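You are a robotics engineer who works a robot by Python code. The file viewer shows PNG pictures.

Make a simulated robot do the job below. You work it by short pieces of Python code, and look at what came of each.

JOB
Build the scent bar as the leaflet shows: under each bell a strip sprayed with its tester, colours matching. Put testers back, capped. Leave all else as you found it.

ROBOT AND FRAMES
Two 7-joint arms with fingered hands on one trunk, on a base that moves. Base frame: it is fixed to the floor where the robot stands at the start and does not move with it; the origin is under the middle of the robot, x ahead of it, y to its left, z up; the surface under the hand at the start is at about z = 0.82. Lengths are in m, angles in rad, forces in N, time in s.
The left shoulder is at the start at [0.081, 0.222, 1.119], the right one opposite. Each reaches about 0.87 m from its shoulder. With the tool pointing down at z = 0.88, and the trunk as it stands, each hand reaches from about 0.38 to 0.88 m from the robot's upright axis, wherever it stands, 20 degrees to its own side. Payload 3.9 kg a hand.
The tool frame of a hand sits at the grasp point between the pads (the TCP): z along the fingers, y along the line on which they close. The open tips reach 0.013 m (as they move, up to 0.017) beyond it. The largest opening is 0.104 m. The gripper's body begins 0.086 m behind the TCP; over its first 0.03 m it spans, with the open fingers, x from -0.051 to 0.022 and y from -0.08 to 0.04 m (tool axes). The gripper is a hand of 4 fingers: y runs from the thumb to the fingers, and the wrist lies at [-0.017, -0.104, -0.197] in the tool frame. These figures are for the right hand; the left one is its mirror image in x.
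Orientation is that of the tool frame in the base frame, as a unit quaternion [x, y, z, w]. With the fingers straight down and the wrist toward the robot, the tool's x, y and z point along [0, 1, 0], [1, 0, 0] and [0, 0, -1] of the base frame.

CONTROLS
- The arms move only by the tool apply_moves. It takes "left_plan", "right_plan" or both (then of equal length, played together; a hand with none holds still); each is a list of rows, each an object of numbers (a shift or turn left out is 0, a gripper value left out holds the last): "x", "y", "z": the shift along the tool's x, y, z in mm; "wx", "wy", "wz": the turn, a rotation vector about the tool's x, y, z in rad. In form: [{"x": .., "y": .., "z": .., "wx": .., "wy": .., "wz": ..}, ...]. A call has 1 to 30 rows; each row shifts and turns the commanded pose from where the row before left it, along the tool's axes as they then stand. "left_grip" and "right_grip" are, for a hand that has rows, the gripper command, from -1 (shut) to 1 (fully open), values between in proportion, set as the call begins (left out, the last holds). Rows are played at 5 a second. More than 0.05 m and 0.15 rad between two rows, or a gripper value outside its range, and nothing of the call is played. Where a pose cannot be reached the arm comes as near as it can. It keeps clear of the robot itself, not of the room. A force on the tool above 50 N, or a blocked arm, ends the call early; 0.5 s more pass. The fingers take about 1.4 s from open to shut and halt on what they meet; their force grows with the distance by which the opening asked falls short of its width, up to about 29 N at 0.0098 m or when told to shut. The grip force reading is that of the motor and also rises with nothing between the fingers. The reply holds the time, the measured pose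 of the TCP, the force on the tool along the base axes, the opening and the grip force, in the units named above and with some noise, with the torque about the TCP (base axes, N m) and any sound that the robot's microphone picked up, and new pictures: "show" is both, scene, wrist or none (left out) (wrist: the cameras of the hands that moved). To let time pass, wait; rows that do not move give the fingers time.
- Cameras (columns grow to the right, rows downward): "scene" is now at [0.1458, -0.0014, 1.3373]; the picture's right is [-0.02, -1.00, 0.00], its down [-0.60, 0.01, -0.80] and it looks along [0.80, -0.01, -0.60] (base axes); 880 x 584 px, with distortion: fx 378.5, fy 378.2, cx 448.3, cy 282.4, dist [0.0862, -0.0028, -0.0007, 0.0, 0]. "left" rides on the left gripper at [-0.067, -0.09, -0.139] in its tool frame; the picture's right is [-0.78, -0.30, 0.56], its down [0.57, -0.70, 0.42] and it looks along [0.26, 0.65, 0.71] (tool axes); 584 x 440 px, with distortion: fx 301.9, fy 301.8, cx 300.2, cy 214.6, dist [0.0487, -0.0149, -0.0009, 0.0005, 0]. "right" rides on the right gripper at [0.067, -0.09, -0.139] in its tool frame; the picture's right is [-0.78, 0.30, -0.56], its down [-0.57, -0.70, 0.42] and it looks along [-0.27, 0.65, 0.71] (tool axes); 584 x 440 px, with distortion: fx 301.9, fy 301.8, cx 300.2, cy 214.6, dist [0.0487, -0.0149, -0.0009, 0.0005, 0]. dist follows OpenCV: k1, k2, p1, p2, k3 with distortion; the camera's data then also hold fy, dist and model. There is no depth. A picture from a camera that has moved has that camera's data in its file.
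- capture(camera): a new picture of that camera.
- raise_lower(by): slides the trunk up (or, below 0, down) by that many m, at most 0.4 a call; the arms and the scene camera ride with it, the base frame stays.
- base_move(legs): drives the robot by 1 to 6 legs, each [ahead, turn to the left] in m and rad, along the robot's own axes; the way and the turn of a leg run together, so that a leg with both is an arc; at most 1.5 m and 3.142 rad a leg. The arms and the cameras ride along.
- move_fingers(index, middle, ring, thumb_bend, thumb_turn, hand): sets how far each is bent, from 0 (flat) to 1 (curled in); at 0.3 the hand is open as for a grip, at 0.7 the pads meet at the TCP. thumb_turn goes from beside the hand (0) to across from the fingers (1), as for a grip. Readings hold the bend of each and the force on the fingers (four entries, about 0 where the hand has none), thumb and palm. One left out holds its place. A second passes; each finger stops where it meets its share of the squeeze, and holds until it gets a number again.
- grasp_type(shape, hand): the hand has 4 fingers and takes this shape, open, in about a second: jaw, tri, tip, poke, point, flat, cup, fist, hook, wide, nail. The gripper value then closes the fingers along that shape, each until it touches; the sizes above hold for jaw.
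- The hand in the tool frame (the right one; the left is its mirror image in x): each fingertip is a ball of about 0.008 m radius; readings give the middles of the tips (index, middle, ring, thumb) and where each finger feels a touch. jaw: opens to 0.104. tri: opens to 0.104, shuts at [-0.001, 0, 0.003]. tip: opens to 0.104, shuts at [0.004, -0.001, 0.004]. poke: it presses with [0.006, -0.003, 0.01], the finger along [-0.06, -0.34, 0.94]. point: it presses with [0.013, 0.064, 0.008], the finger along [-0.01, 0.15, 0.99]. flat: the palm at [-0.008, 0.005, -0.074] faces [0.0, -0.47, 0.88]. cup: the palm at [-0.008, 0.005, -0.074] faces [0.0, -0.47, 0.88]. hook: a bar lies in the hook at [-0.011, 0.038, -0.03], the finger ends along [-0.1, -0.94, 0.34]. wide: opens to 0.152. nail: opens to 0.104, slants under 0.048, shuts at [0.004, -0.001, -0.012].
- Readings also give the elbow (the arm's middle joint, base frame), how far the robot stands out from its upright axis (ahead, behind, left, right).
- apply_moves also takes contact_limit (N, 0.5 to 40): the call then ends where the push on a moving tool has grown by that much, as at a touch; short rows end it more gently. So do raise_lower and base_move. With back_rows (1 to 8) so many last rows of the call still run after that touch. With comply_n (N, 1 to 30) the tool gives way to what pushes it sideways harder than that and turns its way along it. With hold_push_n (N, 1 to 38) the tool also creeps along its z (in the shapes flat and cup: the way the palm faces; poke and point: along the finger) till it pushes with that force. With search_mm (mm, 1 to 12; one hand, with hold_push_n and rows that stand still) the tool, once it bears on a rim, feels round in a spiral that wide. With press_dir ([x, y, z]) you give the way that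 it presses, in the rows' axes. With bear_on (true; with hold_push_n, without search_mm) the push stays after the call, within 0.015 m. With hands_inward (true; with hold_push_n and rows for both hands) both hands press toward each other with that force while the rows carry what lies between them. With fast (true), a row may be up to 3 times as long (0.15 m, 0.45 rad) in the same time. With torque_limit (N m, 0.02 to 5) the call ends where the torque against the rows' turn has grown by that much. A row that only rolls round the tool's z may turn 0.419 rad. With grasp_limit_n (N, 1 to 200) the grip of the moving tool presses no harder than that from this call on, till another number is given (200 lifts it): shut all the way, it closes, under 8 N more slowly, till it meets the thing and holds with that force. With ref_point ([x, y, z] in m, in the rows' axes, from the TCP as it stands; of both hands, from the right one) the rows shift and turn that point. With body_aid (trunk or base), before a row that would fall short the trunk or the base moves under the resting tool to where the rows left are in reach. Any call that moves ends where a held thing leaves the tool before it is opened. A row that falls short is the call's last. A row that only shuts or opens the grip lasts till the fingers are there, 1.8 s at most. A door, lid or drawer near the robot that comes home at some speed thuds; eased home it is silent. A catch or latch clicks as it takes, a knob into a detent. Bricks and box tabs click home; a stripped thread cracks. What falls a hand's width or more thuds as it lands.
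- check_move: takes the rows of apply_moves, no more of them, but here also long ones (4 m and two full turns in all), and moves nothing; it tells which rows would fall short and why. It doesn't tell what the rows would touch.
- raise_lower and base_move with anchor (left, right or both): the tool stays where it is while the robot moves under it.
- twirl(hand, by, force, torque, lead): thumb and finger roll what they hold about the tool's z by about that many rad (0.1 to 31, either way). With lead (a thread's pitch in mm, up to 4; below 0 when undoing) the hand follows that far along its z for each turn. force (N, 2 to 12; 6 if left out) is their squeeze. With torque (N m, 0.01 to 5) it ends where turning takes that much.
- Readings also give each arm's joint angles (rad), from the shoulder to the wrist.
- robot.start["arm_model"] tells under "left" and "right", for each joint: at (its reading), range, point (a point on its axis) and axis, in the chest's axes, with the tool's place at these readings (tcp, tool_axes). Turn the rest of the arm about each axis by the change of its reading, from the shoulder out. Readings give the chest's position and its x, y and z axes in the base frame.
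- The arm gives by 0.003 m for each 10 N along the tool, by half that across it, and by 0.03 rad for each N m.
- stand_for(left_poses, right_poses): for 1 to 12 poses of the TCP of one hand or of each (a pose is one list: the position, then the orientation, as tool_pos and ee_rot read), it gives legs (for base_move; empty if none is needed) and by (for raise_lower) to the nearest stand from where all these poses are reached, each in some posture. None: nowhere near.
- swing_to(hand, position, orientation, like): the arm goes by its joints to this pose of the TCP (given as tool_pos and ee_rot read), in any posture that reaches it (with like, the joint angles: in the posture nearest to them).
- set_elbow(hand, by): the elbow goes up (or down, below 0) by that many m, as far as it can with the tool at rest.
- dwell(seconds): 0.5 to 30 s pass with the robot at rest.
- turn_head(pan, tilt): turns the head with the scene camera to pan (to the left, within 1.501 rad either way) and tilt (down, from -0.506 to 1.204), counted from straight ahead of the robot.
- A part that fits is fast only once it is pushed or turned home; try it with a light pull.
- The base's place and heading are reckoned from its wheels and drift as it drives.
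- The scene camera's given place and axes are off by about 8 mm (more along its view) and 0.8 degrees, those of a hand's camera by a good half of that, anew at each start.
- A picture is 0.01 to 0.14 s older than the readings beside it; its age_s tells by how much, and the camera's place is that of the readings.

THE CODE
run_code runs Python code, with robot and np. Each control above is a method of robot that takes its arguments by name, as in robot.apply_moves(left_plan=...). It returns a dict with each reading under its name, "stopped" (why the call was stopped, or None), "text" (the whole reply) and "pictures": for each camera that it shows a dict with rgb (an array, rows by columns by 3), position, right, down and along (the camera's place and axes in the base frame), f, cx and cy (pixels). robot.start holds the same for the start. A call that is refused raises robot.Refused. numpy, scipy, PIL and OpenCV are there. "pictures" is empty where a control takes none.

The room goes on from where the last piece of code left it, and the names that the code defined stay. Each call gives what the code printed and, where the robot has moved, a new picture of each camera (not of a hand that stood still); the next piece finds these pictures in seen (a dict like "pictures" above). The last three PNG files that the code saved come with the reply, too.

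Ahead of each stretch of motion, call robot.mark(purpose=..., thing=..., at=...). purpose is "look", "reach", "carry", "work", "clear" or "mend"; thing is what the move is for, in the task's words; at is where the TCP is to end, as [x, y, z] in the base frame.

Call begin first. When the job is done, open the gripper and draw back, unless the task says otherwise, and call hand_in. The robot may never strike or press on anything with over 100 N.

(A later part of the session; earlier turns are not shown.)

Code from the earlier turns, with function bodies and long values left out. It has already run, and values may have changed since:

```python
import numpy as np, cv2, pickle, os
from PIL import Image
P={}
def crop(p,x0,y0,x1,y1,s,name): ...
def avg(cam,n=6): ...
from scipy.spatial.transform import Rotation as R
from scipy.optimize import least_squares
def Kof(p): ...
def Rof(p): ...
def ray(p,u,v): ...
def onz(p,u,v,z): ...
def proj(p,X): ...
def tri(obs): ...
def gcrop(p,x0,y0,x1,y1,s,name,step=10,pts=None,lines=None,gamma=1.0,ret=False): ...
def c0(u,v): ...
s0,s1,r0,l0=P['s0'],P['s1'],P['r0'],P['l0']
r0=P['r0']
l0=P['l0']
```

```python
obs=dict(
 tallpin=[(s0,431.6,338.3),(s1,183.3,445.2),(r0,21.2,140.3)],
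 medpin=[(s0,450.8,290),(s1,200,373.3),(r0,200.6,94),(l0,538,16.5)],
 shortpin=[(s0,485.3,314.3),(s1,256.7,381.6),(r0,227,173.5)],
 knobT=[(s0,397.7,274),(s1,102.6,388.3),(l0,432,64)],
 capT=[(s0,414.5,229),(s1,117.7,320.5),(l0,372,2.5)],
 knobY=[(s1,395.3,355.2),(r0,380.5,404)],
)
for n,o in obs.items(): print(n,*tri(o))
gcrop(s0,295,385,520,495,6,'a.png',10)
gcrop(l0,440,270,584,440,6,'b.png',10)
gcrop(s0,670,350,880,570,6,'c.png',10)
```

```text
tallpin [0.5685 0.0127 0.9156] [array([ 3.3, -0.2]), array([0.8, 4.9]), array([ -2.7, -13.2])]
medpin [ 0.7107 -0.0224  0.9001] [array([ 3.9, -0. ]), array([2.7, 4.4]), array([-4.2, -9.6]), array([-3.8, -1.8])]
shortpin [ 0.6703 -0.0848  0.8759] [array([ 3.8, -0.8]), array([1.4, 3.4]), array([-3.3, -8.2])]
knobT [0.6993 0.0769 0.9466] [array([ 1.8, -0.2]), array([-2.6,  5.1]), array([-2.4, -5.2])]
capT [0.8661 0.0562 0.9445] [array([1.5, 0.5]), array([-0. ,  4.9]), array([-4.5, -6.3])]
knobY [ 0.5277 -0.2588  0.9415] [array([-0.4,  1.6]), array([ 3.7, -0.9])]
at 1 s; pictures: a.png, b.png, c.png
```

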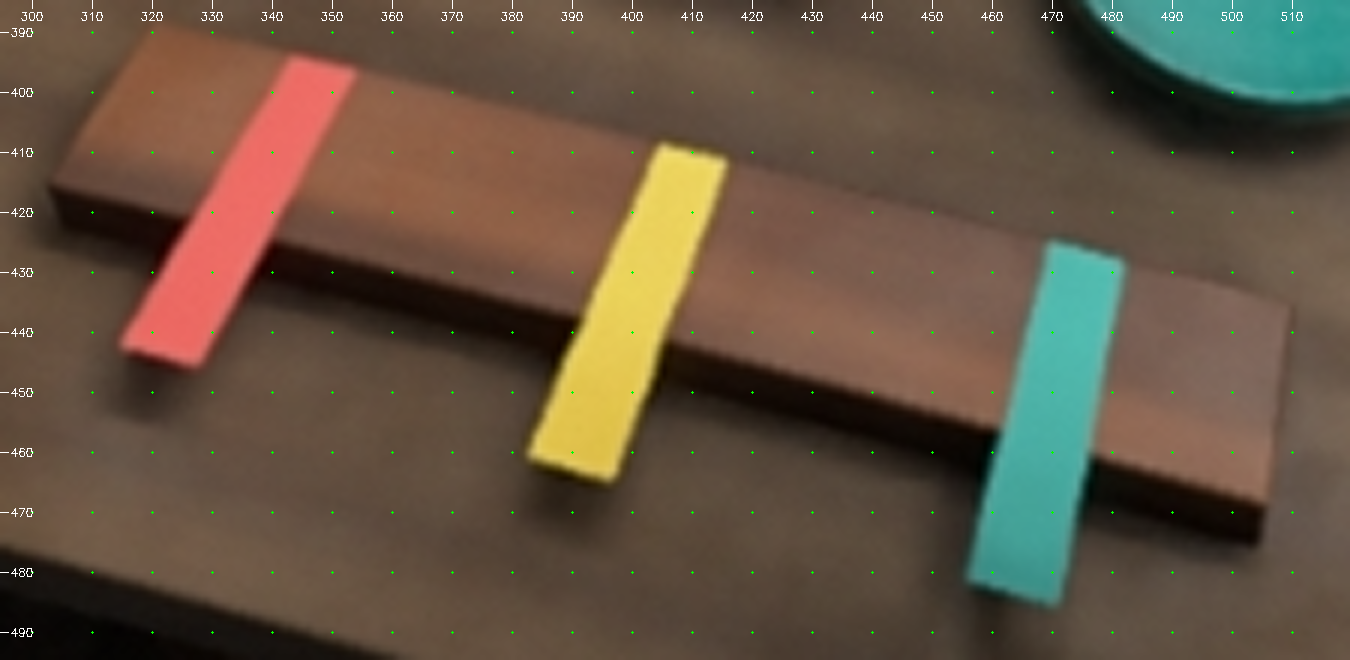

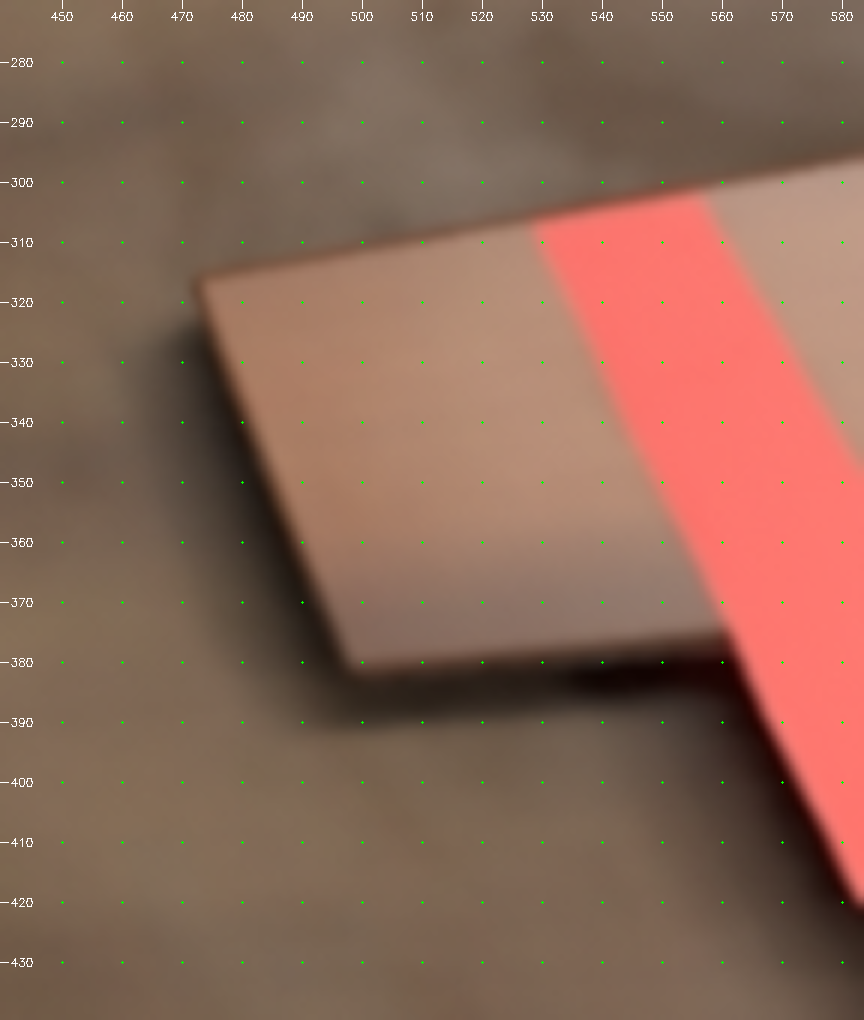

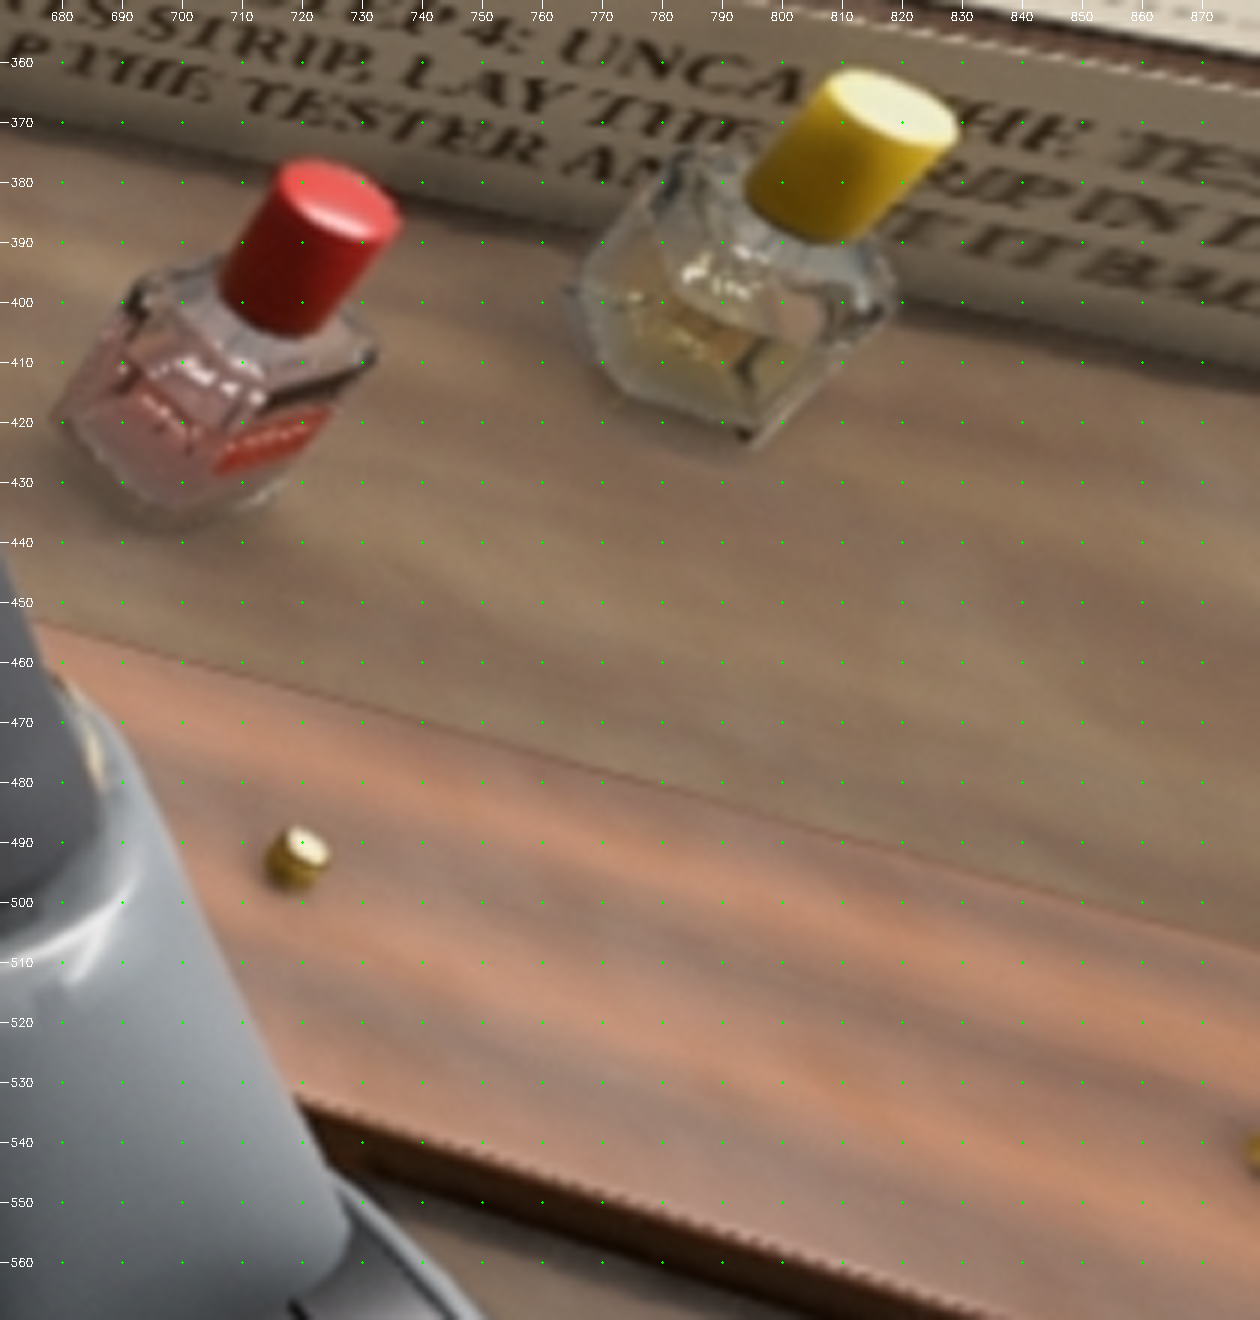

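```python
CAM={'scene':np.zeros(6),'left':np.zeros(6),'right':np.zeros(6)}
def camof(name): return {'s':'scene','l':'left','r':'right'}[name[0]]
def corr(p,c):
    q=dict(p); R0=Rof(p); Rn=R0@R.from_rotvec(c[3:]).as_matrix()
    q['position']=np.array(p['position'])+R0@c[:3]; q['right'],q['down'],q['along']=Rn.T; return q
def V(name): return corr(P[name],CAM[camof(name)])
def fproj(p,X):
    c=(np.atleast_2d(X)-p['position'])@np.array([p['right'],p['down'],p['along']]).T
    x=c[:,0]/c[:,2];y=c[:,1]/c[:,2];r2=x*x+y*y;k1,k2,p1,p2,k3=p['dist']
    g=1+k1*r2+k2*r2*r2+k3*r2**3
    return np.c_[p['f']*(x*g+2*p1*x*y+p2*(r2+2*x*x))+p['cx'],p['fy']*(y*g+p1*(r2+2*y*y)+2*p2*x*y)+p['cy']]
def undist(p,uv):
    x=cv2.undistortPointsIter(np.array(uv,float).reshape(-1,1,2),Kof(p),np.array(p['dist'],float),None,None,(3,50,1e-9))[:,0]
    return np.c_[x,np.ones(len(x))]
def circ(c,r,n=60,a0=0,a1=2*np.pi):
    t=np.linspace(a0,a1,n); return np.c_[c[0]+r*np.cos(t),c[1]+r*np.sin(t),np.full(n,c[2])]
def circ_res(p,xn,c,r):
    # pixel-like distance of edge points (normalised coords) from a level circle
    M=np.array([p['right'],p['down'],p['along']]).T
    def g(xn):
        d=xn@M.T; X=p['position']+d*((c[2]-p['position'][2])/d[:,2])[:,None]
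        return np.hypot(X[:,0]-c[0],X[:,1]-c[1])-r
    e=g(xn); h=0.2/p['f']
    gx=(g(xn+[h,0,0])-e)/0.2; gy=(g(xn+[0,h,0])-e)/0.2
    return e/np.hypot(gx,gy)
PT={} # name -> list (view,u,v)
PT['tallpin']=[('s0',431.6,338.3),('s1',183.3,445.2),('r0',21.2,140.3)]
PT['medpin']=[('s0',450.8,290),('s1',200,373.3),('r0',200.6,94),('l0',538,16.5)]
PT['shortpin']=[('s0',485.3,314.3),('s1',256.7,381.6),('r0',227,173.5)]
PT['knobT']=[('s0',397.7,274),('s1',102.6,388.3),('l0',432,64)]
PT['capT']=[('s0',414.5,229),('s1',117.7,320.5),('l0',372,2.5)]
PT['knobY']=[('s1',395.3,355.2),('r0',380.5,404)]
PT['rackBL']=[('s0',321,388.5),('l0',472.3,315.5)]
PT['rackFL']=[('s0',302.7,415.5),('l0',498,382)]
PT['srBL']=[('s0',343.2,393.6),('l0',528.3,306.5)]
PT['srBR']=[('s0',354.2,396.2),('l0',556.5,301.2)]
PT['capR']=[('s0',726.2,382.8),('s1',472,347.6)]
PT['capY']=[('s0',818.3,367.6),('s1',516.3,310.4)]
PT['peg1']=[('s0',720.8,490.8),('s1',493.6,431.6)]
PT['rackBR']=[('s0',509.8,435.3),('s1',320,498.3)]
gcrop(s0,200,215,380,350,7,'a.png',10)
gcrop(l0,220,85,350,295,6,'b.png',10)
gcrop(s1,150,485,340,584,7,'c.png',10)
```

```text
at 1 s; pictures: a.png, b.png, c.png
```

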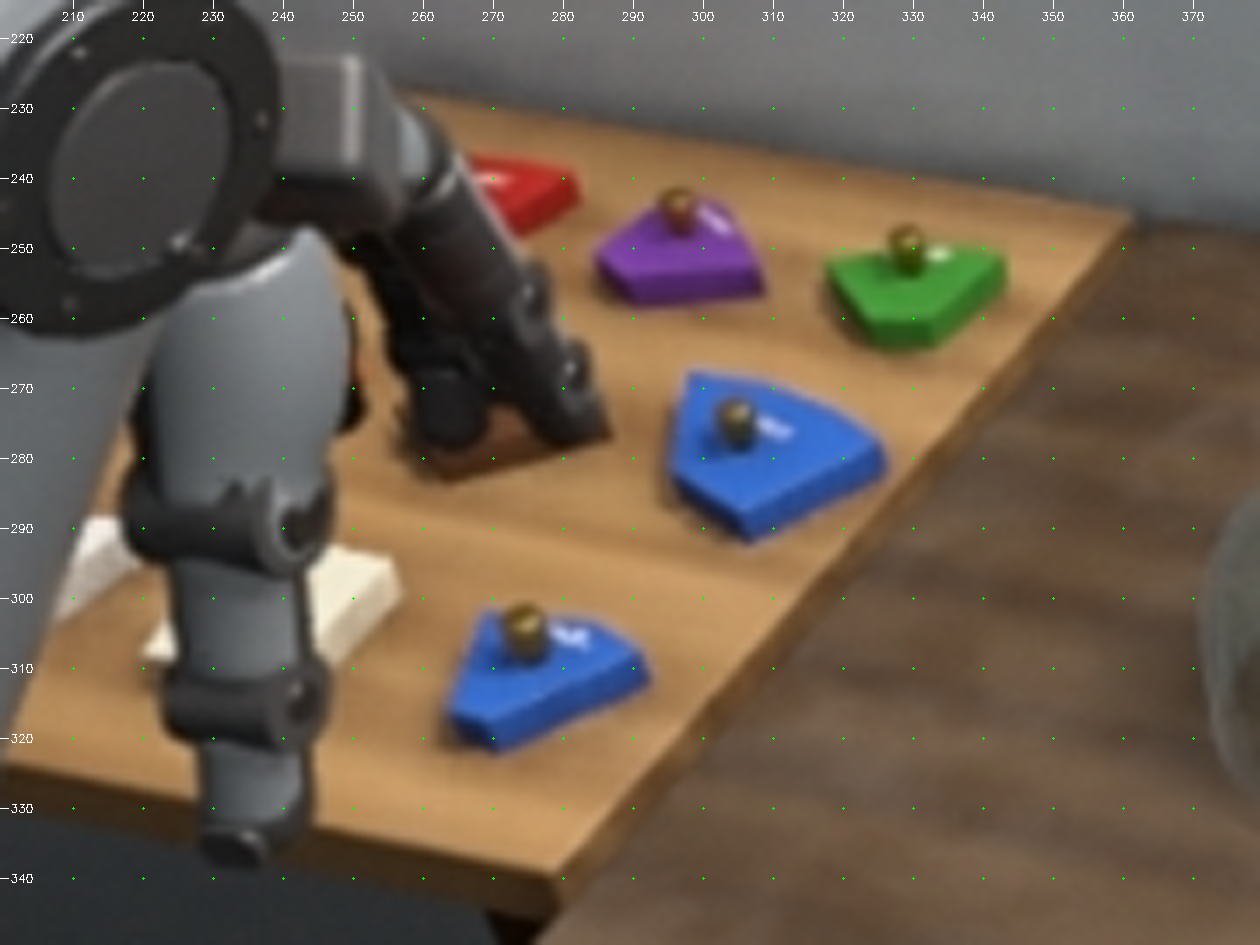

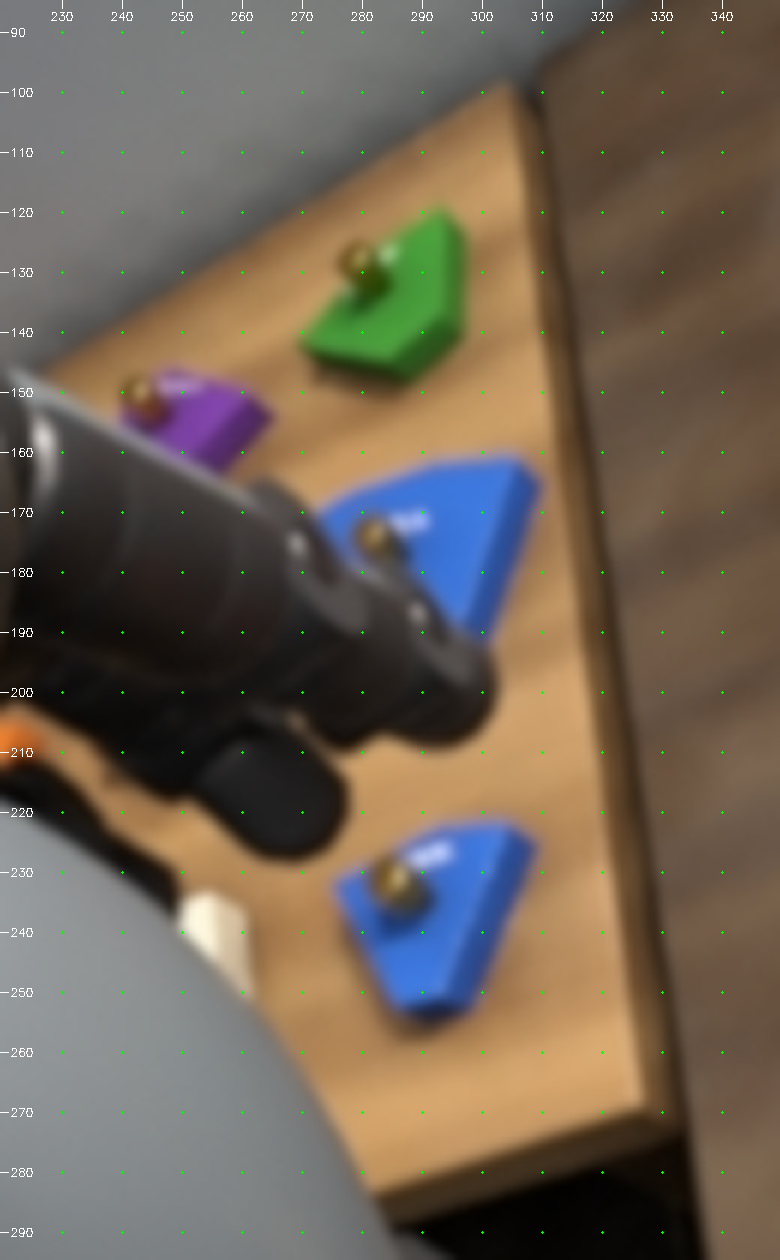

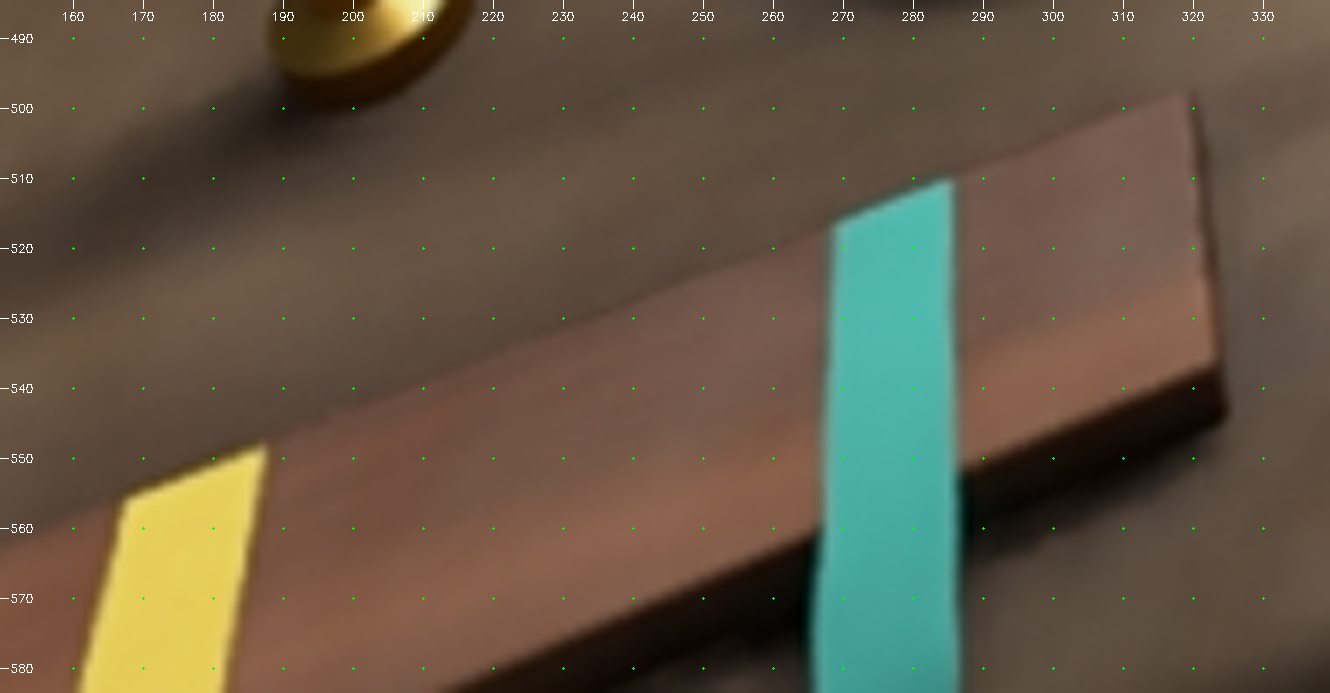

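```python
PT['rackBR']=[('s0',509.8,435.3),('s1',319.7,497.3)]
PT['rackFR']=[('s0',506,469),('s1',323.5,536)]
PT['stBL']=[('s0',469.4,424.6),('s1',268.6,516.5)]
PT['stBR']=[('s0',482.3,428.0),('s1',285.7,509.6)]
PT['syBL']=[('s0',404.4,408.2),('s1',167.3,555.7)]
PT['syBR']=[('s0',416.1,411.0),('s1',187.8,547.5)]
PT['kG']=[('s0',329.2,249.8),('l0',280,128.8)]
PT['kB1']=[('s0',304.8,274.5),('l0',282.6,174.5)]
PT['kB2']=[('s0',274.5,304),('l0',286,231.7)]
PT['t2F']=[('s0',279,339.6),('l0',327,269)]
PT['t2B']=[('s0',361.3,245.2),('l0',304.5,98)]
from scipy.ndimage import map_coordinates
def edge_snap(p,uv,w=3,closed=True,sign=None,chan=None):
    # snap the curve points to the strongest colour edge along the normal
    im=cv2.GaussianBlur(p['rgb'].astype(np.float32),(0,0),0.6)
    if chan is not None: im=(im@np.array(chan,np.float32))[...,None]
    t=np.gradient(uv,axis=0); n=np.c_[t[:,1],-t[:,0]]; n/=np.linalg.norm(n,axis=1)[:,None]
    s=np.arange(-w,w+.01,.2); out=[];st=[]
    for a,b in zip(uv,n):
        q=a+s[:,None]*b
        prof=np.stack([map_coordinates(im[...,k],[q[:,1],q[:,0]],order=3,prefilter=False) for k in range(im.shape[2])],1)
        g=np.linalg.norm(np.gradient(prof,axis=0),axis=1)/.2
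        i=np.argmax(g); out.append(q[i]); st.append(g[i] if 0<i<len(s)-1 else 0)
    return np.array(out),np.array(st)
CI={} # name -> dict(init=[x,y,z,r], obs=[(view,uv)])
def BA(PT,CI={},extra=None,verbose=True,fixcam=False,x0=None,sp=0.5):
    names=list(PT); cn=list(CI); cams=['scene','left','right']
    X0=[]
    for n in names:
        X0.append(tri([(V(v),u,w) for v,u,w in PT[n]])[0] if len(PT[n])>1 else onz(V(PT[n][0][0]),*PT[n][0][1:],0.84))
    x=np.r_[np.concatenate([CAM[c] for c in cams]),np.ravel(X0),np.ravel([CI[n]['init'] for n in cn]),ZT]
    und={(n,i):undist(P[v],uv) for n in cn for i,(v,uv) in enumerate(CI[n]['obs'])}
    views=set([o[0] for n in names for o in PT[n]]+[o[0] for n in cn for o in CI[n]['obs']])
    C0={c:CAM[c].copy() for c in cams}
    def unpack(x):
        C={c:x[6*i:6*i+6] for i,c in enumerate(cams)}
        X={n:x[18+3*i:21+3*i] for i,n in enumerate(names)}
        o=18+3*len(names); Q={n:x[o+4*i:o+4*i+4] for i,n in enumerate(cn)}
        return C,X,Q,x[-1]
    def res(x,show=False):
        C,X,Q,zt=unpack(x); W={v:corr(P[v],C[camof(v)]) for v in views}; r=[]
        for n in names:
            e=[(fproj(W[v],X[n])[0]-[u,w]) for v,u,w in PT[n]]
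            if show: print(n,X[n],[(o[0],np.round(a,1).tolist()) for o,a in zip(PT[n],e)])
            r+= [a/sp for a in e]
        for n in cn:
            es=[]
            for i,(v,uv) in enumerate(CI[n]['obs']):
                e=circ_res(W[v],und[n,i],Q[n][:3],Q[n][3]); es.append((v,round(float(np.sqrt(np.mean(e**2))),2)))
                r.append(e/0.4*np.sqrt(min(1,8/len(e))))
            if show: print(n,Q[n],es)
        for c in cams:
            if fixcam: r.append((C[c]-C0[c])/1e-6)
            else:
                s=np.array([.005,.005,.008,.008,.008,.008]) if c=='scene' else np.array([.003,.003,.0045,.005,.005,.005])
                r.append(C[c]/s)
        r.append([(zt-0.82)/0.005])
        if extra: r.append(np.array(extra(X,Q,zt,C),float))
        return np.concatenate(r)
    s=least_squares(res,x,loss='soft_l1',f_scale=2.0,x_scale=0.01)
    if verbose: res(s.x,True)
    C,X,Q,zt=unpack(s.x)
    if verbose: print({c:np.round(C[c]*1000,1) for c in C},'zt',zt,'cost',s.cost)
    return C,X,Q,zt
ZT=0.82
def extra0(X,Q,zt,C):
    r=[]
    rk=[X[n][2] for n in ['rackBL','rackFL','srBL','srBR','rackBR','rackFR','stBL','stBR','syBL','syBR']]
    r+=list((np.array(rk)-np.mean(rk))/0.0005)
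    r+=[(X['knobT'][2]-X['knobY'][2])/0.0005,(X['capT'][2]-X['capR'][2])/0.0005,(X['capY'][2]-X['capR'][2])/0.0005]
    r+=[(X['t2F'][2]-X['t2B'][2])/0.0005,(X['kG'][2]-X['kB1'][2])/0.0005,(X['kG'][2]-X['kB2'][2])/0.0005]
    return r
C,X,Q,zt=BA(PT,extra=extra0)
```

```text
tallpin [0.5627 0.0056 0.9134] [('s0', [0.3, -0.1]), ('s1', [-0.4, 0.0]), ('r0', [0.0, 0.1])]
medpin [ 0.7164 -0.0287  0.8888] [('s0', [0.2, -0.3]), ('s1', [0.3, 0.1]), ('r0', [-0.0, -0.2]), ('l0', [0.1, 0.2])]
shortpin [ 0.6771 -0.0932  0.8606] [('s0', [0.0, -0.0]), ('s1', [0.0, 0.0]), ('r0', [-0.0, -0.0])]
knobT [0.7168 0.0712 0.9248] [('s0', [0.0, 0.3]), ('s1', [-0.0, -0.0]), ('l0', [-0.1, -0.1])]
capT [0.8891 0.0495 0.9233] [('s0', [-0.4, 0.6]), ('s1', [0.3, 0.2]), ('l0', [-0.4, -0.4])]
knobY [ 0.5317 -0.2741  0.9248] [('s1', [-0.0, -0.0]), ('r0', [0.0, 0.0])]
rackBL [0.5266 0.179  0.8423] [('s0', [-0.3, -0.4]), ('l0', [0.2, 0.0])]
rackFL [0.4799 0.1928 0.8423] [('s0', [-0.2, -0.3]), ('l0', [0.1, 0.0])]
srBL [0.5147 0.1414 0.8426] [('s0', [0.4, 0.3]), ('l0', [-0.2, 0.1])]
srBR [0.5099 0.124  0.8425] [('s0', [0.3, 0.2]), ('l0', [-0.1, 0.0])]
capR [ 0.4736 -0.3859  0.9233] [('s0', [-0.0, 0.1]), ('s1', [0.0, -0.1])]
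capY [ 0.5026 -0.5209  0.9233] [('s0', [0.0, -0.1]), ('s1', [0.1, 0.1])]
peg1 [ 0.3685 -0.3421  0.8578] [('s0', [0.0, -0.2]), ('s1', [0.1, 0.2])]
rackBR [ 0.4431 -0.1055  0.8424] [('s0', [0.1, 0.2]), ('s1', [-0.2, -0.1])]
rackFR [ 0.3971 -0.0931  0.8424] [('s0', [0.1, -0.1]), ('s1', [0.0, 0.1])]
stBL [ 0.4596 -0.0493  0.8424] [('s0', [-0.1, 0.2]), ('s1', [-0.0, -0.1])]
stBR [ 0.4545 -0.0677  0.8424] [('s0', [-0.0, -0.0]), ('s1', [0.0, 0.0])]
syBL [0.4876 0.0464 0.8424] [('s0', [-0.1, 0.1]), ('s1', [0.0, -0.1])]
syBR [0.4826 0.0285 0.8424] [('s0', [-0.0, 0.1]), ('s1', [-0.0, -0.1])]
kG [0.9219 0.2556 0.849 ] [('s0', [-0.1, -0.3]), ('l0', [0.2, 0.1])]
kB1 [0.8207 0.2844 0.849 ] [('s0', [-0.2, -0.1]), ('l0', [0.2, -0.0])]
kB2 [0.7208 0.313  0.849 ] [('s0', [0.1, 0.4]), ('l0', [-0.2, -0.1])]
t2F [0.6519 0.2888 0.8226] [('s0', [-0.2, -0.0]), ('l0', [0.1, -0.1])]
t2B [0.9875 0.1935 0.8226] [('s0', [0.1, -0.4]), ('l0', [0.1, 0.2])]
{'scene': array([  2.7,  -0.1,  -3.3,  -8.3,  13.9, -10.6]), 'left': array([-1.5,  1.5,  0.9,  1.2,  0.5,  0.6]), 'right': array([ 1. ,  1.7, -0.2,  2.5,  0.8, -2.1])} zt 0.82 cost 10.673371971978959
at 1 s; pictures: none, as the robot has not moved
```

```python
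CAM.update({c:C[c].copy() for c in C})
def fitcirc(init,views,w=3,arcs={},it=3,minst=6,fixz=None,n=70,chan=None):
    q=np.array(init,float)
    for k in range(it):
        obs=[]
        for v in views:
            p=V(v); a=arcs.get(v,(0,2*np.pi))
            uv=fproj(p,circ(q[:3],q[3],n,*a)); H,W_=p['rgb'].shape[:2]
            e,st=edge_snap(p,uv,w if k==0 else max(1.4,w/2),chan=chan)
            ok=(st>minst)&(e[:,0]>3)&(e[:,0]<W_-4)&(e[:,1]>3)&(e[:,1]<H-4)
            if ok.sum()>4: obs.append((v,e[ok]))
        un=[(V(v),undist(P[v],e)) for v,e in obs]
        def f(q):
            r=np.concatenate([circ_res(p,x,q[:3],q[3]) for p,x in un])
            return np.r_[r,(q[2]-fixz)*1e5] if fixz else r
        q=least_squares(f,q,loss='cauchy',f_scale=0.4,x_scale=0.01).x
    obs2=[]
    for (v,e),(p,x) in zip(obs,un):
        r=circ_res(p,x,q[:3],q[3]); obs2.append((v,e[abs(r)<0.8]))
    return dict(init=q,obs=[o for o in obs2 if len(o[1])>3])
def mosaic(ims,name,W=1400):
    rows=[];row=[];w=0
    for im in ims:
        if w+im.shape[1]>W and row: rows.append(row);row=[];w=0
        row.append(im);w+=im.shape[1]+4
    rows.append(row); H=sum(max(i.shape[0] for i in r)+4 for r in rows)
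    Wd=max(sum(i.shape[1]+4 for i in r) for r in rows)
    out=np.zeros((H,Wd,3),np.uint8);y=0
    for r in rows:
        x=0
        for i in r: out[y:y+i.shape[0],x:x+i.shape[1]]=i;x+=i.shape[1]+4
        y+=max(i.shape[0] for i in r)+4
    Image.fromarray(out).save(name)
def showat(v,curves,size=450,pad=8,step=0,gamma=1.0,pts=None,draw=True):
    p=V(v) if isinstance(v,str) else v
    L=[fproj(p,c) for c in curves]; A=np.vstack(L); H,W_=p['rgb'].shape[:2]
    x0,y0=np.maximum(A.min(0)-pad,0).astype(int); x1,y1=np.minimum(A.max(0)+pad,[W_,H]).astype(int)
    if x1-x0<4 or y1-y0<4: return np.zeros((10,10,3),np.uint8)
    s=size/max(x1-x0,y1-y0)
    return gcrop(p,x0,y0,x1,y1,s,None,step,lines=L if draw else None,ret=True,gamma=gamma,pts=pts)
dT=tri([(V('s0'),506.2,372.5),(V('s1'),296,434),(V('r0'),164,299)]);print(dT)
dR=tri([(V('s0'),455.6,273.5),(V('s1'),203,352),(V('r0'),241,86.5)]);print(dR)
CI['dishT']=fitcirc([*dT[0],0.057],['s0','s1','r0'],w=3)
CI['dishR']=fitcirc([*dR[0],0.057],['s0','s1','r0','l0'],w=3)
for n,pin in [('tallF','tallpin'),('medF','medpin'),('shortF','shortpin')]:
    CI[n]=fitcirc([*(X[pin]-[0,0,0.009]),0.014],['s0','s1','r0']+(['l0'] if n=='medF' else []),w=2)
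ims=[]
for n in CI:
    print(n,CI[n]['init'],[(v,len(e)) for v,e in CI[n]['obs']])
    q=CI[n]['init']
    for v in ['s0','r0']:
        cs=[circ(q[:3],q[3])]
        if n[-1]=='F': cs+=[circ([q[0],q[1],0.82],0.014)]
        ims.append(showat(v,cs,340))
mosaic(ims,'a.png')
```

```text
(array([ 0.5412, -0.1117,  0.8577]), [array([-1., -0.]), array([ 0.8, -0.6]), array([0.1, 0.7])])
(array([ 0.8236, -0.0413,  0.8495]), [array([-0.6,  0.2]), array([ 1.5, -0.5]), array([-0.4, -1. ])])
dishT [ 0.5438 -0.1128  0.8583  0.0572] [('s0', 57), ('s1', 56), ('r0', 21)]
dishR [ 0.832  -0.043   0.8459  0.059 ] [('s0', 60), ('s1', 46), ('r0', 53), ('l0', 31)]
tallF [0.5634 0.0066 0.9009 0.0141] [('s0', 64), ('s1', 62), ('r0', 18)]
medF [ 0.7184 -0.0293  0.8758  0.0142] [('s0', 58), ('s1', 49), ('r0', 61), ('l0', 63)]
shortF [ 0.6766 -0.0938  0.8493  0.0141] [('s0', 50), ('s1', 50), ('r0', 67)]
at 1 s; pictures: a.png
```

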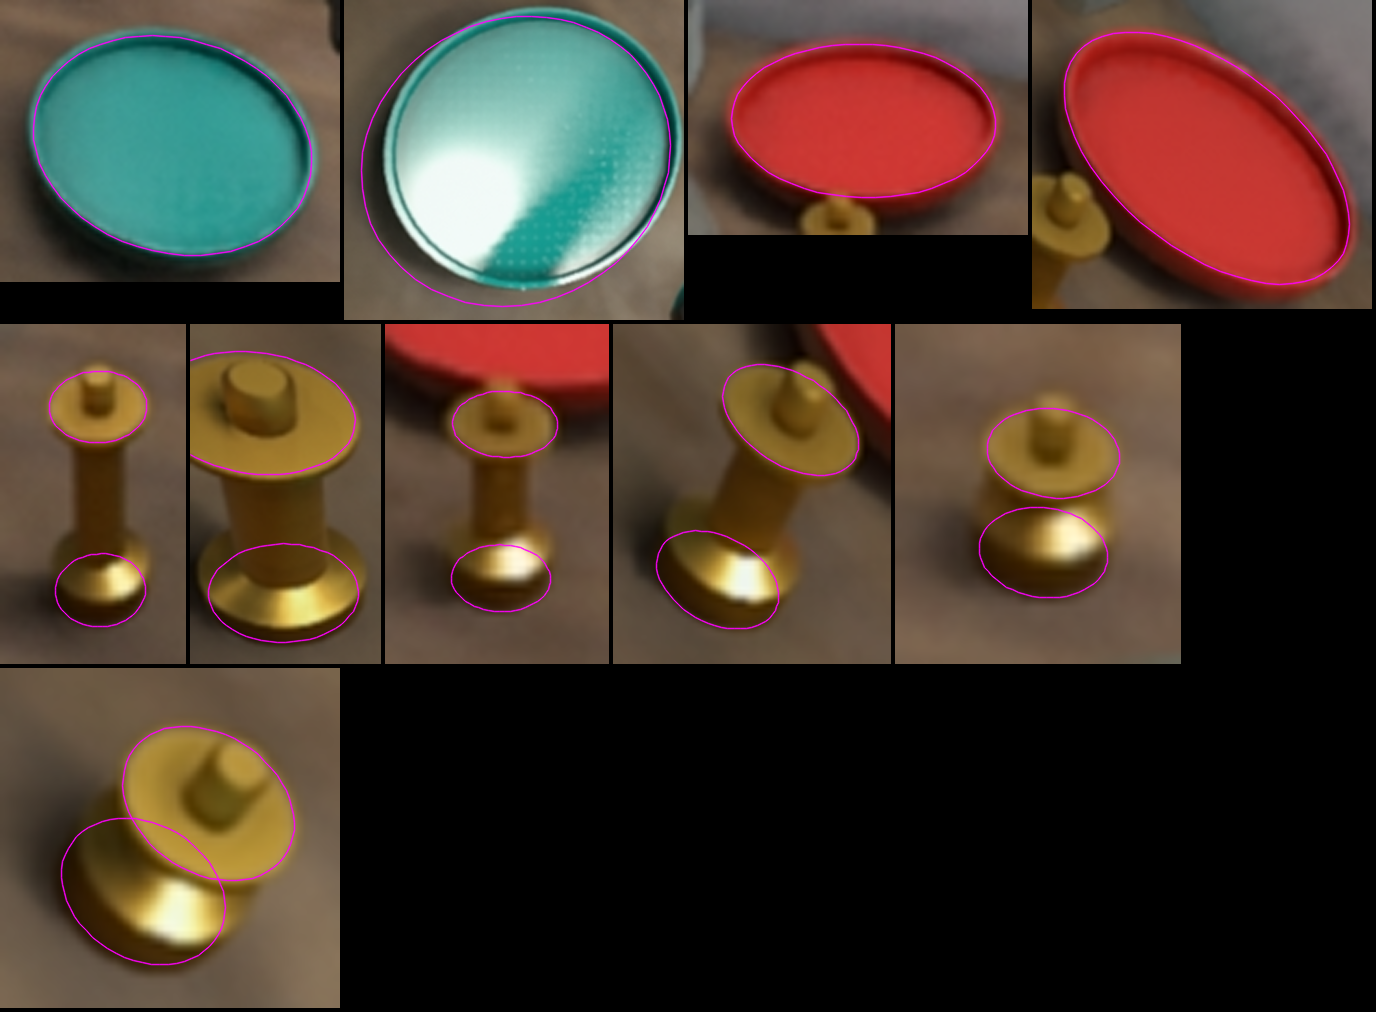

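```python
del CI['dishT'],CI['dishR']
CI['dishT']=fitcirc([0.550,-0.114,0.8475,0.061],['s0','s1','r0'],w=2,chan=[1,-.5,-.5],minst=3)
print(CI['dishT']['init'])
ims=[showat(v,[circ(CI['dishT']['init'][:3],CI['dishT']['init'][3])],400) for v in ['s0','r0']]
zr=CI['dishT']['init'][2]
e=[('s0',518.2,302),('s0',522,311),('s0',530,319),('s0',546,325),('s0',522,293),('r0',285,215),('r0',288,196),('r0',296,185),('r0',291,238),('r0',305,256),('r0',325,268)]
f=lambda c:[np.hypot(*(onz(V(v),u,w,zr)[:2]-c))-0.061 for v,u,w in e]
s=least_squares(f,[0.7,-0.2]);print('dishY',s.x,s.fun)
ims.append(showat('r0',[circ([*s.x,zr],0.061)],400))
S1=V('s1')
for n,u,v,z in [('knobR',618.8,298.5,0.9248),('peg1',493.6,431.6,0.853),('peg2',576.2,404.2,0.853),('peg3',649.4,381.6,0.853),('boardFR',701,394.5,0.841),('boardBR',658.5,360,0.841),('boardF',492,469,0.841),('boardB',445,426,0.841),('tFR',767,430,.82),('boxFR',586,318,.82),('boxFL',415,359,.82),('tblR',640,335,.82)]:
    print(n,onz(S1,u,v,z))
print('tFL',onz(V('s0'),191,449,.82),'wall',onz(V('s0'),500,266,.82))
ims.append(gcrop(S1,445,300,535,405,6,None,10,ret=True))
ims.append(gcrop(V('s0'),395,220,435,275,10,None,10,ret=True))
mosaic(ims,'a.png')
AM=robot.start['arm_model']
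def skew(a): return np.array([[0,-a[2],a[1]],[a[2],0,-a[0]],[-a[1],a[0],0]])
ARM={}
for h in AM:
    m=AM[h]; ax=np.array(m['axis']); ax/=np.linalg.norm(ax,axis=1)[:,None]
    T=np.array(m['tool_axes']).T; u,_,vt=np.linalg.svd(T)
    ARM[h]=dict(q0=np.array(m['at']),ax=ax,pt=np.array(m['point']),tcp=np.array(m['tcp']),R=u@vt,lo=np.array(m['range'])[:,0],hi=np.array(m['range'])[:,1],K=[skew(a) for a in ax])
def fk(h,q):
    m=ARM[h]; Rm=np.eye(3); t=np.zeros(3); pts=np.zeros((7,3)); axs=np.zeros((7,3))
    for i in range(7):
        pts[i]=Rm@m['pt'][i]+t; axs[i]=Rm@m['ax'][i]
        d=q[i]-m['q0'][i]; K=m['K'][i]; Ri=np.eye(3)+np.sin(d)*K+(1-np.cos(d))*K@K
        t=t+Rm@(m['pt'][i]-Ri@m['pt'][i]); Rm=Rm@Ri
    return Rm@m['tcp']+t,Rm@m['R'],pts,axs
def rotvec(M):
    return cv2.Rodrigues(M)[0][:,0]
def ik(h,p,Rt,q,it=60,mar=0.03,pull=0.0):
    m=ARM[h]; q=np.array(q,float); lo=m['lo']+mar; hi=m['hi']-mar
    for k in range(it):
        x,Rx,pts,axs=fk(h,q); e=np.r_[p-x,0.25*rotvec(Rt@Rx.T)]
        n=np.linalg.norm(e)
        if n<3e-4: break
        if n>0.1: e*=0.1/n
        J=np.vstack([np.cross(axs,x-pts).T,0.25*axs.T]); w=np.ones(7)
        for _ in range(3):
            Jw=J*w; dq=Jw.T@np.linalg.solve(Jw@Jw.T+4e-4*np.eye(6),e)
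            bad=((q+dq<lo)&(dq<0)|(q+dq>hi)&(dq>0))&(w>0)
            if not bad.any(): break
            w[bad]=0
        q=np.clip(q+dq,lo,hi)
    return q,n
for h in ARM:
    x,Rx,pts,axs=fk(h,ARM[h]['q0']); print(h,np.linalg.norm(pts[3]-pts[1]),np.linalg.norm(pts[5]-pts[3]),Rx.T@(pts[5]-x),Rx.T@(pts[6]-x))
```

```text
[ 0.5542 -0.1157  0.8481  0.0602]
dishY [ 0.7175 -0.226 ] [ 0.0002 -0.001   0.0002 -0.0013  0.0008 -0.0002 -0.0007  0.0003  0.0015  0.0009  0.    ]
knobR [ 0.4115 -0.7109  0.9248]
peg1 [ 0.3712 -0.345   0.853 ]
peg2 [ 0.3297 -0.4883  0.853 ]
peg3 [ 0.2872 -0.631   0.853 ]
boardFR [ 0.2274 -0.6866  0.841 ]
boardBR [ 0.3096 -0.7113  0.841 ]
boardF [ 0.3354 -0.309   0.841 ]
boardB [ 0.4296 -0.2978  0.841 ]
tFR [ 0.1421 -0.7192  0.82  ]
boxFR [ 0.4812 -0.7404  0.82  ]
boxFL [ 0.6    -0.3527  0.82  ]
tblR [ 0.3785 -0.7818  0.82  ]
tFL [0.4486 0.3355 0.82  ] wall [ 0.8969 -0.1537  0.82  ]
left 0.29072603942543573 0.34966033518258827 [ 0.0168 -0.1044 -0.1965] [ 0.0168 -0.0713 -0.1526]
right 0.29068319524871056 0.3480440920343283 [-0.0168 -0.1044 -0.1965] [-0.0168 -0.0713 -0.1526]
at 1 s; pictures: a.png
```

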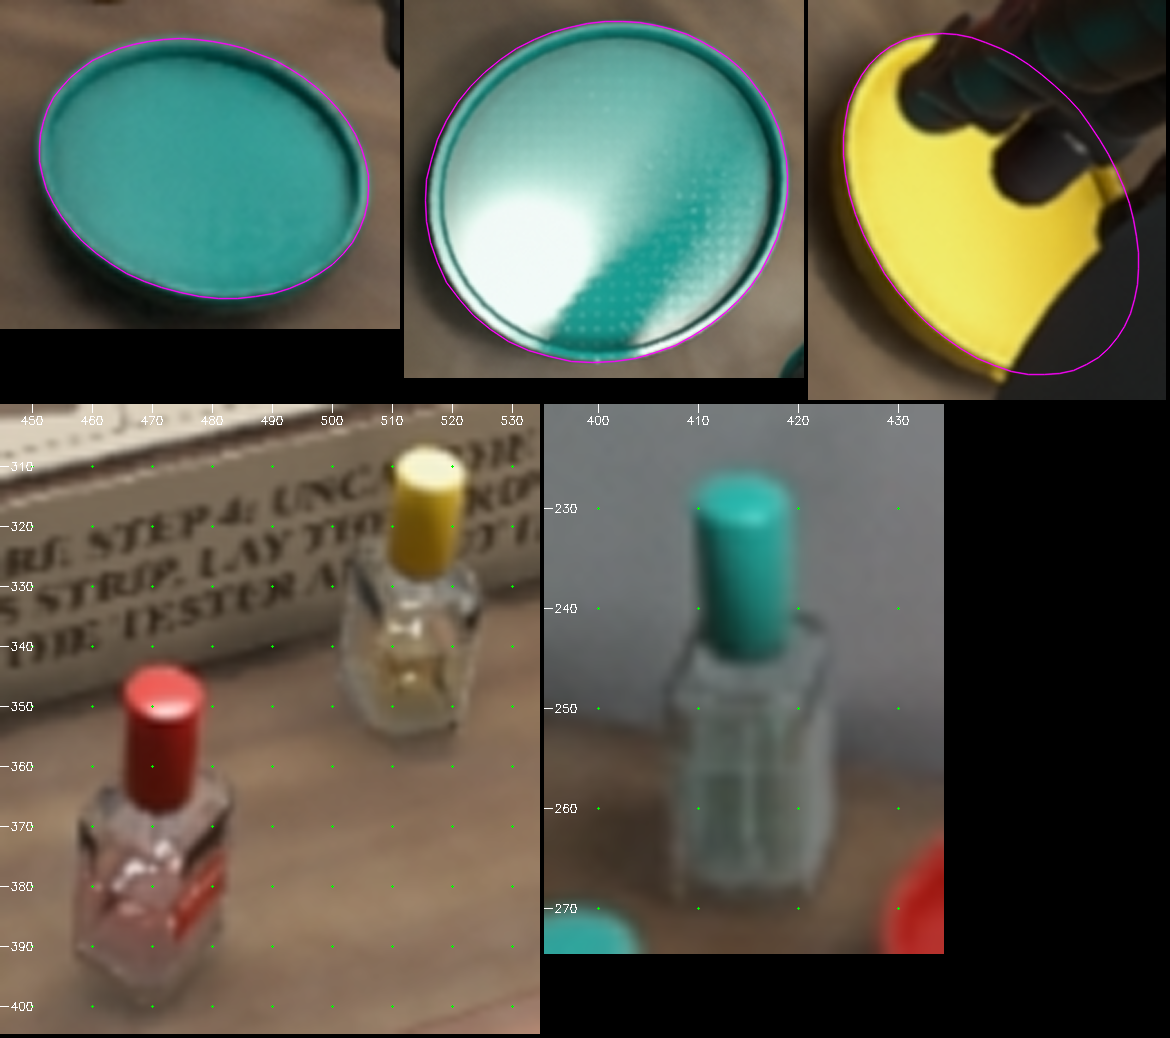

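```python
HD=-0.283
def Rz(a): return R.from_euler('z',a).as_matrix()
def T2B(a,l,z=0): return Rz(HD)@np.array([a,l,z])
def B2T(p): return Rz(-HD)@np.array([p[0],p[1],p[2] if len(p)>2 else 0])
R0=np.array([[0,1,0],[1,0,0],[0,0,-1.]]).T
def ori(h,yaw,th=0,ph=0):
    # yaw: heading of tool y (thumb->fingers) in the base frame; th: tilt about tool y with the index side up; ph: fingers swung forward
    sg=1 if h=='right' else -1
    return Rz(yaw)@R.from_euler('y',-ph).as_matrix()@R.from_euler('x',sg*th).as_matrix()@R0
print(ori('right',0,1.0),ori('right',0,0,0.5))
OBJ=dict(tall=[0.5630,0.0062],med=[0.7178,-0.029],short=[0.6768,-0.0936],dishT=[0.5542,-0.1157],dishY=[0.7175,-0.226],dishR=[0.831,-0.043],
 bellT=[0.7168,0.0712],bellY=[0.5317,-0.2741],bellR=[0.4115,-0.7109],botT=[0.8891,0.0495],botR=[0.4736,-0.3859],botY=[0.5026,-0.5209],
 peg1=[0.3712,-0.345],peg2=[0.3297,-0.4883],peg3=[0.2872,-0.631])
for n in OBJ: print(n,B2T(OBJ[n])[:2])
for n,c in dict(red=[(314.5,442.7),(328,446.2)],yel=[(382.4,461),(397,465.2)],teal=[(455.6,481.7),(471,485.7)]).items():
    print(n,[B2T(onz(V('s0'),u,v,0.841)) for u,v in c])
for n in ['rackBL','rackFL','rackBR','rackFR','srBL','srBR','syBL','syBR','stBL','stBR']: print(n,B2T(X[n]))
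print(B2T([0.4486,0.3355]),B2T([0.1421,-0.7192]),B2T([0.8969,-0.1537]),B2T([0.6,-0.3527]),B2T([0.4812,-0.7404]))
# analytic-ish scan over the elbow's swivel
rng=np.random.default_rng(0)
def seeds(h):
    q0=ARM[h]['q0']
    return [q0,np.array([0.3,0.9,-0.6,1.8,0.8,-1.2,0.4]),np.array([0.9,0.6,-1.0,1.5,1.2,-1.2,0.]),np.array([0.5,1.3,-1.2,1.9,1.0,-1.0,-0.5]),np.array([0.2,0.3,0.5,1.8,-.3,-1.5,1.5])]
def feas(h,p,Rt,st):
    a,l,hd,cz=st; c=T2B(a,l,cz); Rb=Rz(HD+hd)
    pc=Rb.T@(p-c); Rc=Rb.T@Rt; sg=1 if h=='left' else -1
    w=pc+Rc@np.array([sg*0.0168,-0.1044,-0.1965])
    d=np.linalg.norm(w-np.array([0.081,sg*0.222,0.003]))
    if d>0.635 or d<0.2: return None
    if np.hypot(w[0],w[1])<0.22: return None
    for s in seeds(h):
        q,n=ik(h,pc,Rc,s,40)
        if n<1e-3:
            e=fk(h,q)[2][3]
            if np.hypot(e[0],e[1])>0.2 and e[2]+cz>0.9: return q
    return None
import time
t=time.time()
st=(0.12,0.0,0,1.22)
def scan(h,n,xy,z,st,th=0,ph=0):
    s=''
    for y in range(-180,181,15):
        s+='#' if feas(h,np.array([*xy[:2],z]),ori(h,HD+np.radians(y),th,ph),st) is not None else ('|' if y%90==0 else '.')
    print(f'{h[0]} {n:8s} {z:.2f}',s)
for n,z in [('dishR',.84),('med',.85),('peg1',.87),('peg1',1.05),('peg2',1.08),('peg3',.87),('bellR',.92),('botT',.92),('bellT',.92)]:
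    scan('right',n,OBJ[n],z,st)
for l in [0.07,0.17,0.27]:
    scan('right','strip',T2B(0.39,l),0.84,st);scan('left','strip',T2B(0.39,l),0.84,st)
print(time.time()-t)
```

```text
[[ 0.      1.      0.    ]
 [ 0.5403  0.      0.8415]
 [ 0.8415  0.     -0.5403]] [[ 0.      0.8776  0.4794]
 [ 1.      0.      0.    ]
 [ 0.      0.4794 -0.8776]]
tall [0.5389 0.1632]
med [0.6973 0.1726]
short [0.676  0.0991]
dishT [0.5645 0.0437]
dishY [ 0.7521 -0.0167]
dishR [0.81   0.1908]
bellT [0.6684 0.2685]
bellY [ 0.5871 -0.1147]
bellR [ 0.5936 -0.5677]
botT [0.8399 0.2958]
botR [ 0.5625 -0.2383]
botY [ 0.6281 -0.3598]
peg1 [ 0.4528 -0.2276]
peg2 [ 0.4529 -0.3768]
peg3 [ 0.452  -0.5257]
red [array([0.3745, 0.2805, 0.841 ]), array([0.3746, 0.2603, 0.841 ])]
yel [array([0.3744, 0.181 , 0.841 ]), array([0.3742, 0.1604, 0.841 ])]
teal [array([0.3745, 0.0811, 0.841 ]), array([0.3751, 0.0612, 0.841 ])]
rackBL [0.4557 0.3189 0.8423]
rackFL [0.407  0.3191 0.8423]
rackBR [0.4549 0.0224 0.8424]
rackFR [0.4073 0.0214 0.8424]
srBL [0.4548 0.2795 0.8426]
srBR [0.4549 0.2615 0.8425]
syBL [0.4553 0.1807 0.8424]
syBR [0.4554 0.1622 0.8424]
stBL [0.4551 0.081  0.8424]
stBR [0.4553 0.0619 0.8424]
[0.3371 0.4474 0.    ] [ 0.3373 -0.6509  0.    ] [0.9041 0.1029 0.    ] [ 0.6746 -0.1711  0.    ] [ 0.6688 -0.5766  0.    ]
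r dishR    0.84 |.....|.....|.....|.....|
r med      0.85 |.....|...#########.....|
r peg1     0.87 ######|####.|##..########
r peg1     1.05 ####..|.....|.....#######
r peg2     1.08 ###...|.....|..##########
r peg3     0.87 #########################
r bellR    0.92 ####################..###
r botT     0.92 |.....|.....|.....|.....|
r bellT    0.92 |.....|....########.....|
r strip    0.84 ######|.....|...#########
l strip    0.84 #########...|.....|######
r strip    0.84 ######|.....#..##########
l strip    0.84 ######|##...|#..##|.#####
r strip    0.84 #.....|.....#############
l strip    0.84 ########..#.|..####...###
10.15715217590332
at 1 s; pictures: none, as the robot has not moved
```

```python
ST={'last':robot.capture(camera='scene')}
def upd(r):
    if 'right_tool_pos' in r: ST['last']=r
    return r
def pose(h,r=None):
    r=r or ST['last']; return np.array(r[h+'_tool_pos']),R.from_quat(r[h+'_ee_rot']).as_matrix()
print(ST['last'].keys())
def mkrow(p0,Ra,p1,Rb):
    d=Ra.T@(p1-p0)*1000; w=R.from_matrix(Ra.T@Rb).as_rotvec()
    return dict(x=float(d[0]),y=float(d[1]),z=float(d[2]),wx=float(w[0]),wy=float(w[1]),wz=float(w[2]))
if 'right_tool_pos' not in ST['last']: ST['last']=robot.start
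p,Rm=pose('right')
t=time.time()
r=robot.check_move(right_plan=[mkrow(p,Rm,np.array([0.33,-0.35,0.9]),ori('right',-0.3))])
print(r,time.time()-t)
r=robot.check_move(right_plan=[mkrow(p,Rm,np.array([0.55,0.05,0.9]),ori('right',0.5))])
print(r)
r=robot.stand_for(right_poses=[[0.831,-0.043,0.84,*R.from_matrix(ori('right',0.2)).as_quat()],[0.3712,-0.345,0.95,*R.from_matrix(ori('right',-0.3)).as_quat()]])
print(r)
```

```text
dict_keys(['stopped', 'text', 'taken', 'pictures'])
{'stopped': None, 'text': "right hand would fall short: row 1 (row 1: the arm would meet the robot's body; short by 0.127 m and 0.122 rad; another posture of the arm reaches the last pose; with body_aid the robot looks for a place from which the rows are in reach)\nright fingertips at the last pose, as now bent (base frame): [[0.389, -0.356, 0.896], [0.383, -0.378, 0.895], [0.375, -0.401, 0.899], [0.272, -0.332, 0.898]]", 'right hand would fall short': "row 1 (row 1: the arm would meet the robot's body; short by 0.127 m and 0.122 rad; another posture of the arm reaches the last pose; with body_aid the robot looks for a place from which the rows are in reach)", 'right fingertips at the last pose, as now bent (base frame)': [[0.389, -0.356, 0.896], [0.383, -0.378, 0.895], [0.375, -0.401, 0.899], [0.272, -0.332, 0.898]], 'pictures': {}} 0.31856679916381836
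{'stopped': None, 'text': 'every row is in reach\nright fingertips at the last pose, as now bent (base frame): [[0.595, 0.089, 0.897], [0.607, 0.069, 0.896], [0.618, 0.048, 0.9], [0.497, 0.021, 0.899]]', 'every row is in reach': '', 'right fingertips at the last pose, as now bent (base frame)': [[0.595, 0.089, 0.897], [0.607, 0.069, 0.896], [0.618, 0.048, 0.9], [0.497, 0.021, 0.899]], 'pictures': {}}
{'stopped': None, 'text': 'legs: [[0.0, 0.785], [0.2121, 0.0], [0.0, -0.785]]\nby: 0.0', 'legs': [[0.0, 0.785], [0.2121, 0.0], [0.0, -0.785]], 'by': 0.0, 'pictures': {}}
at 1 s; pictures: scene
```

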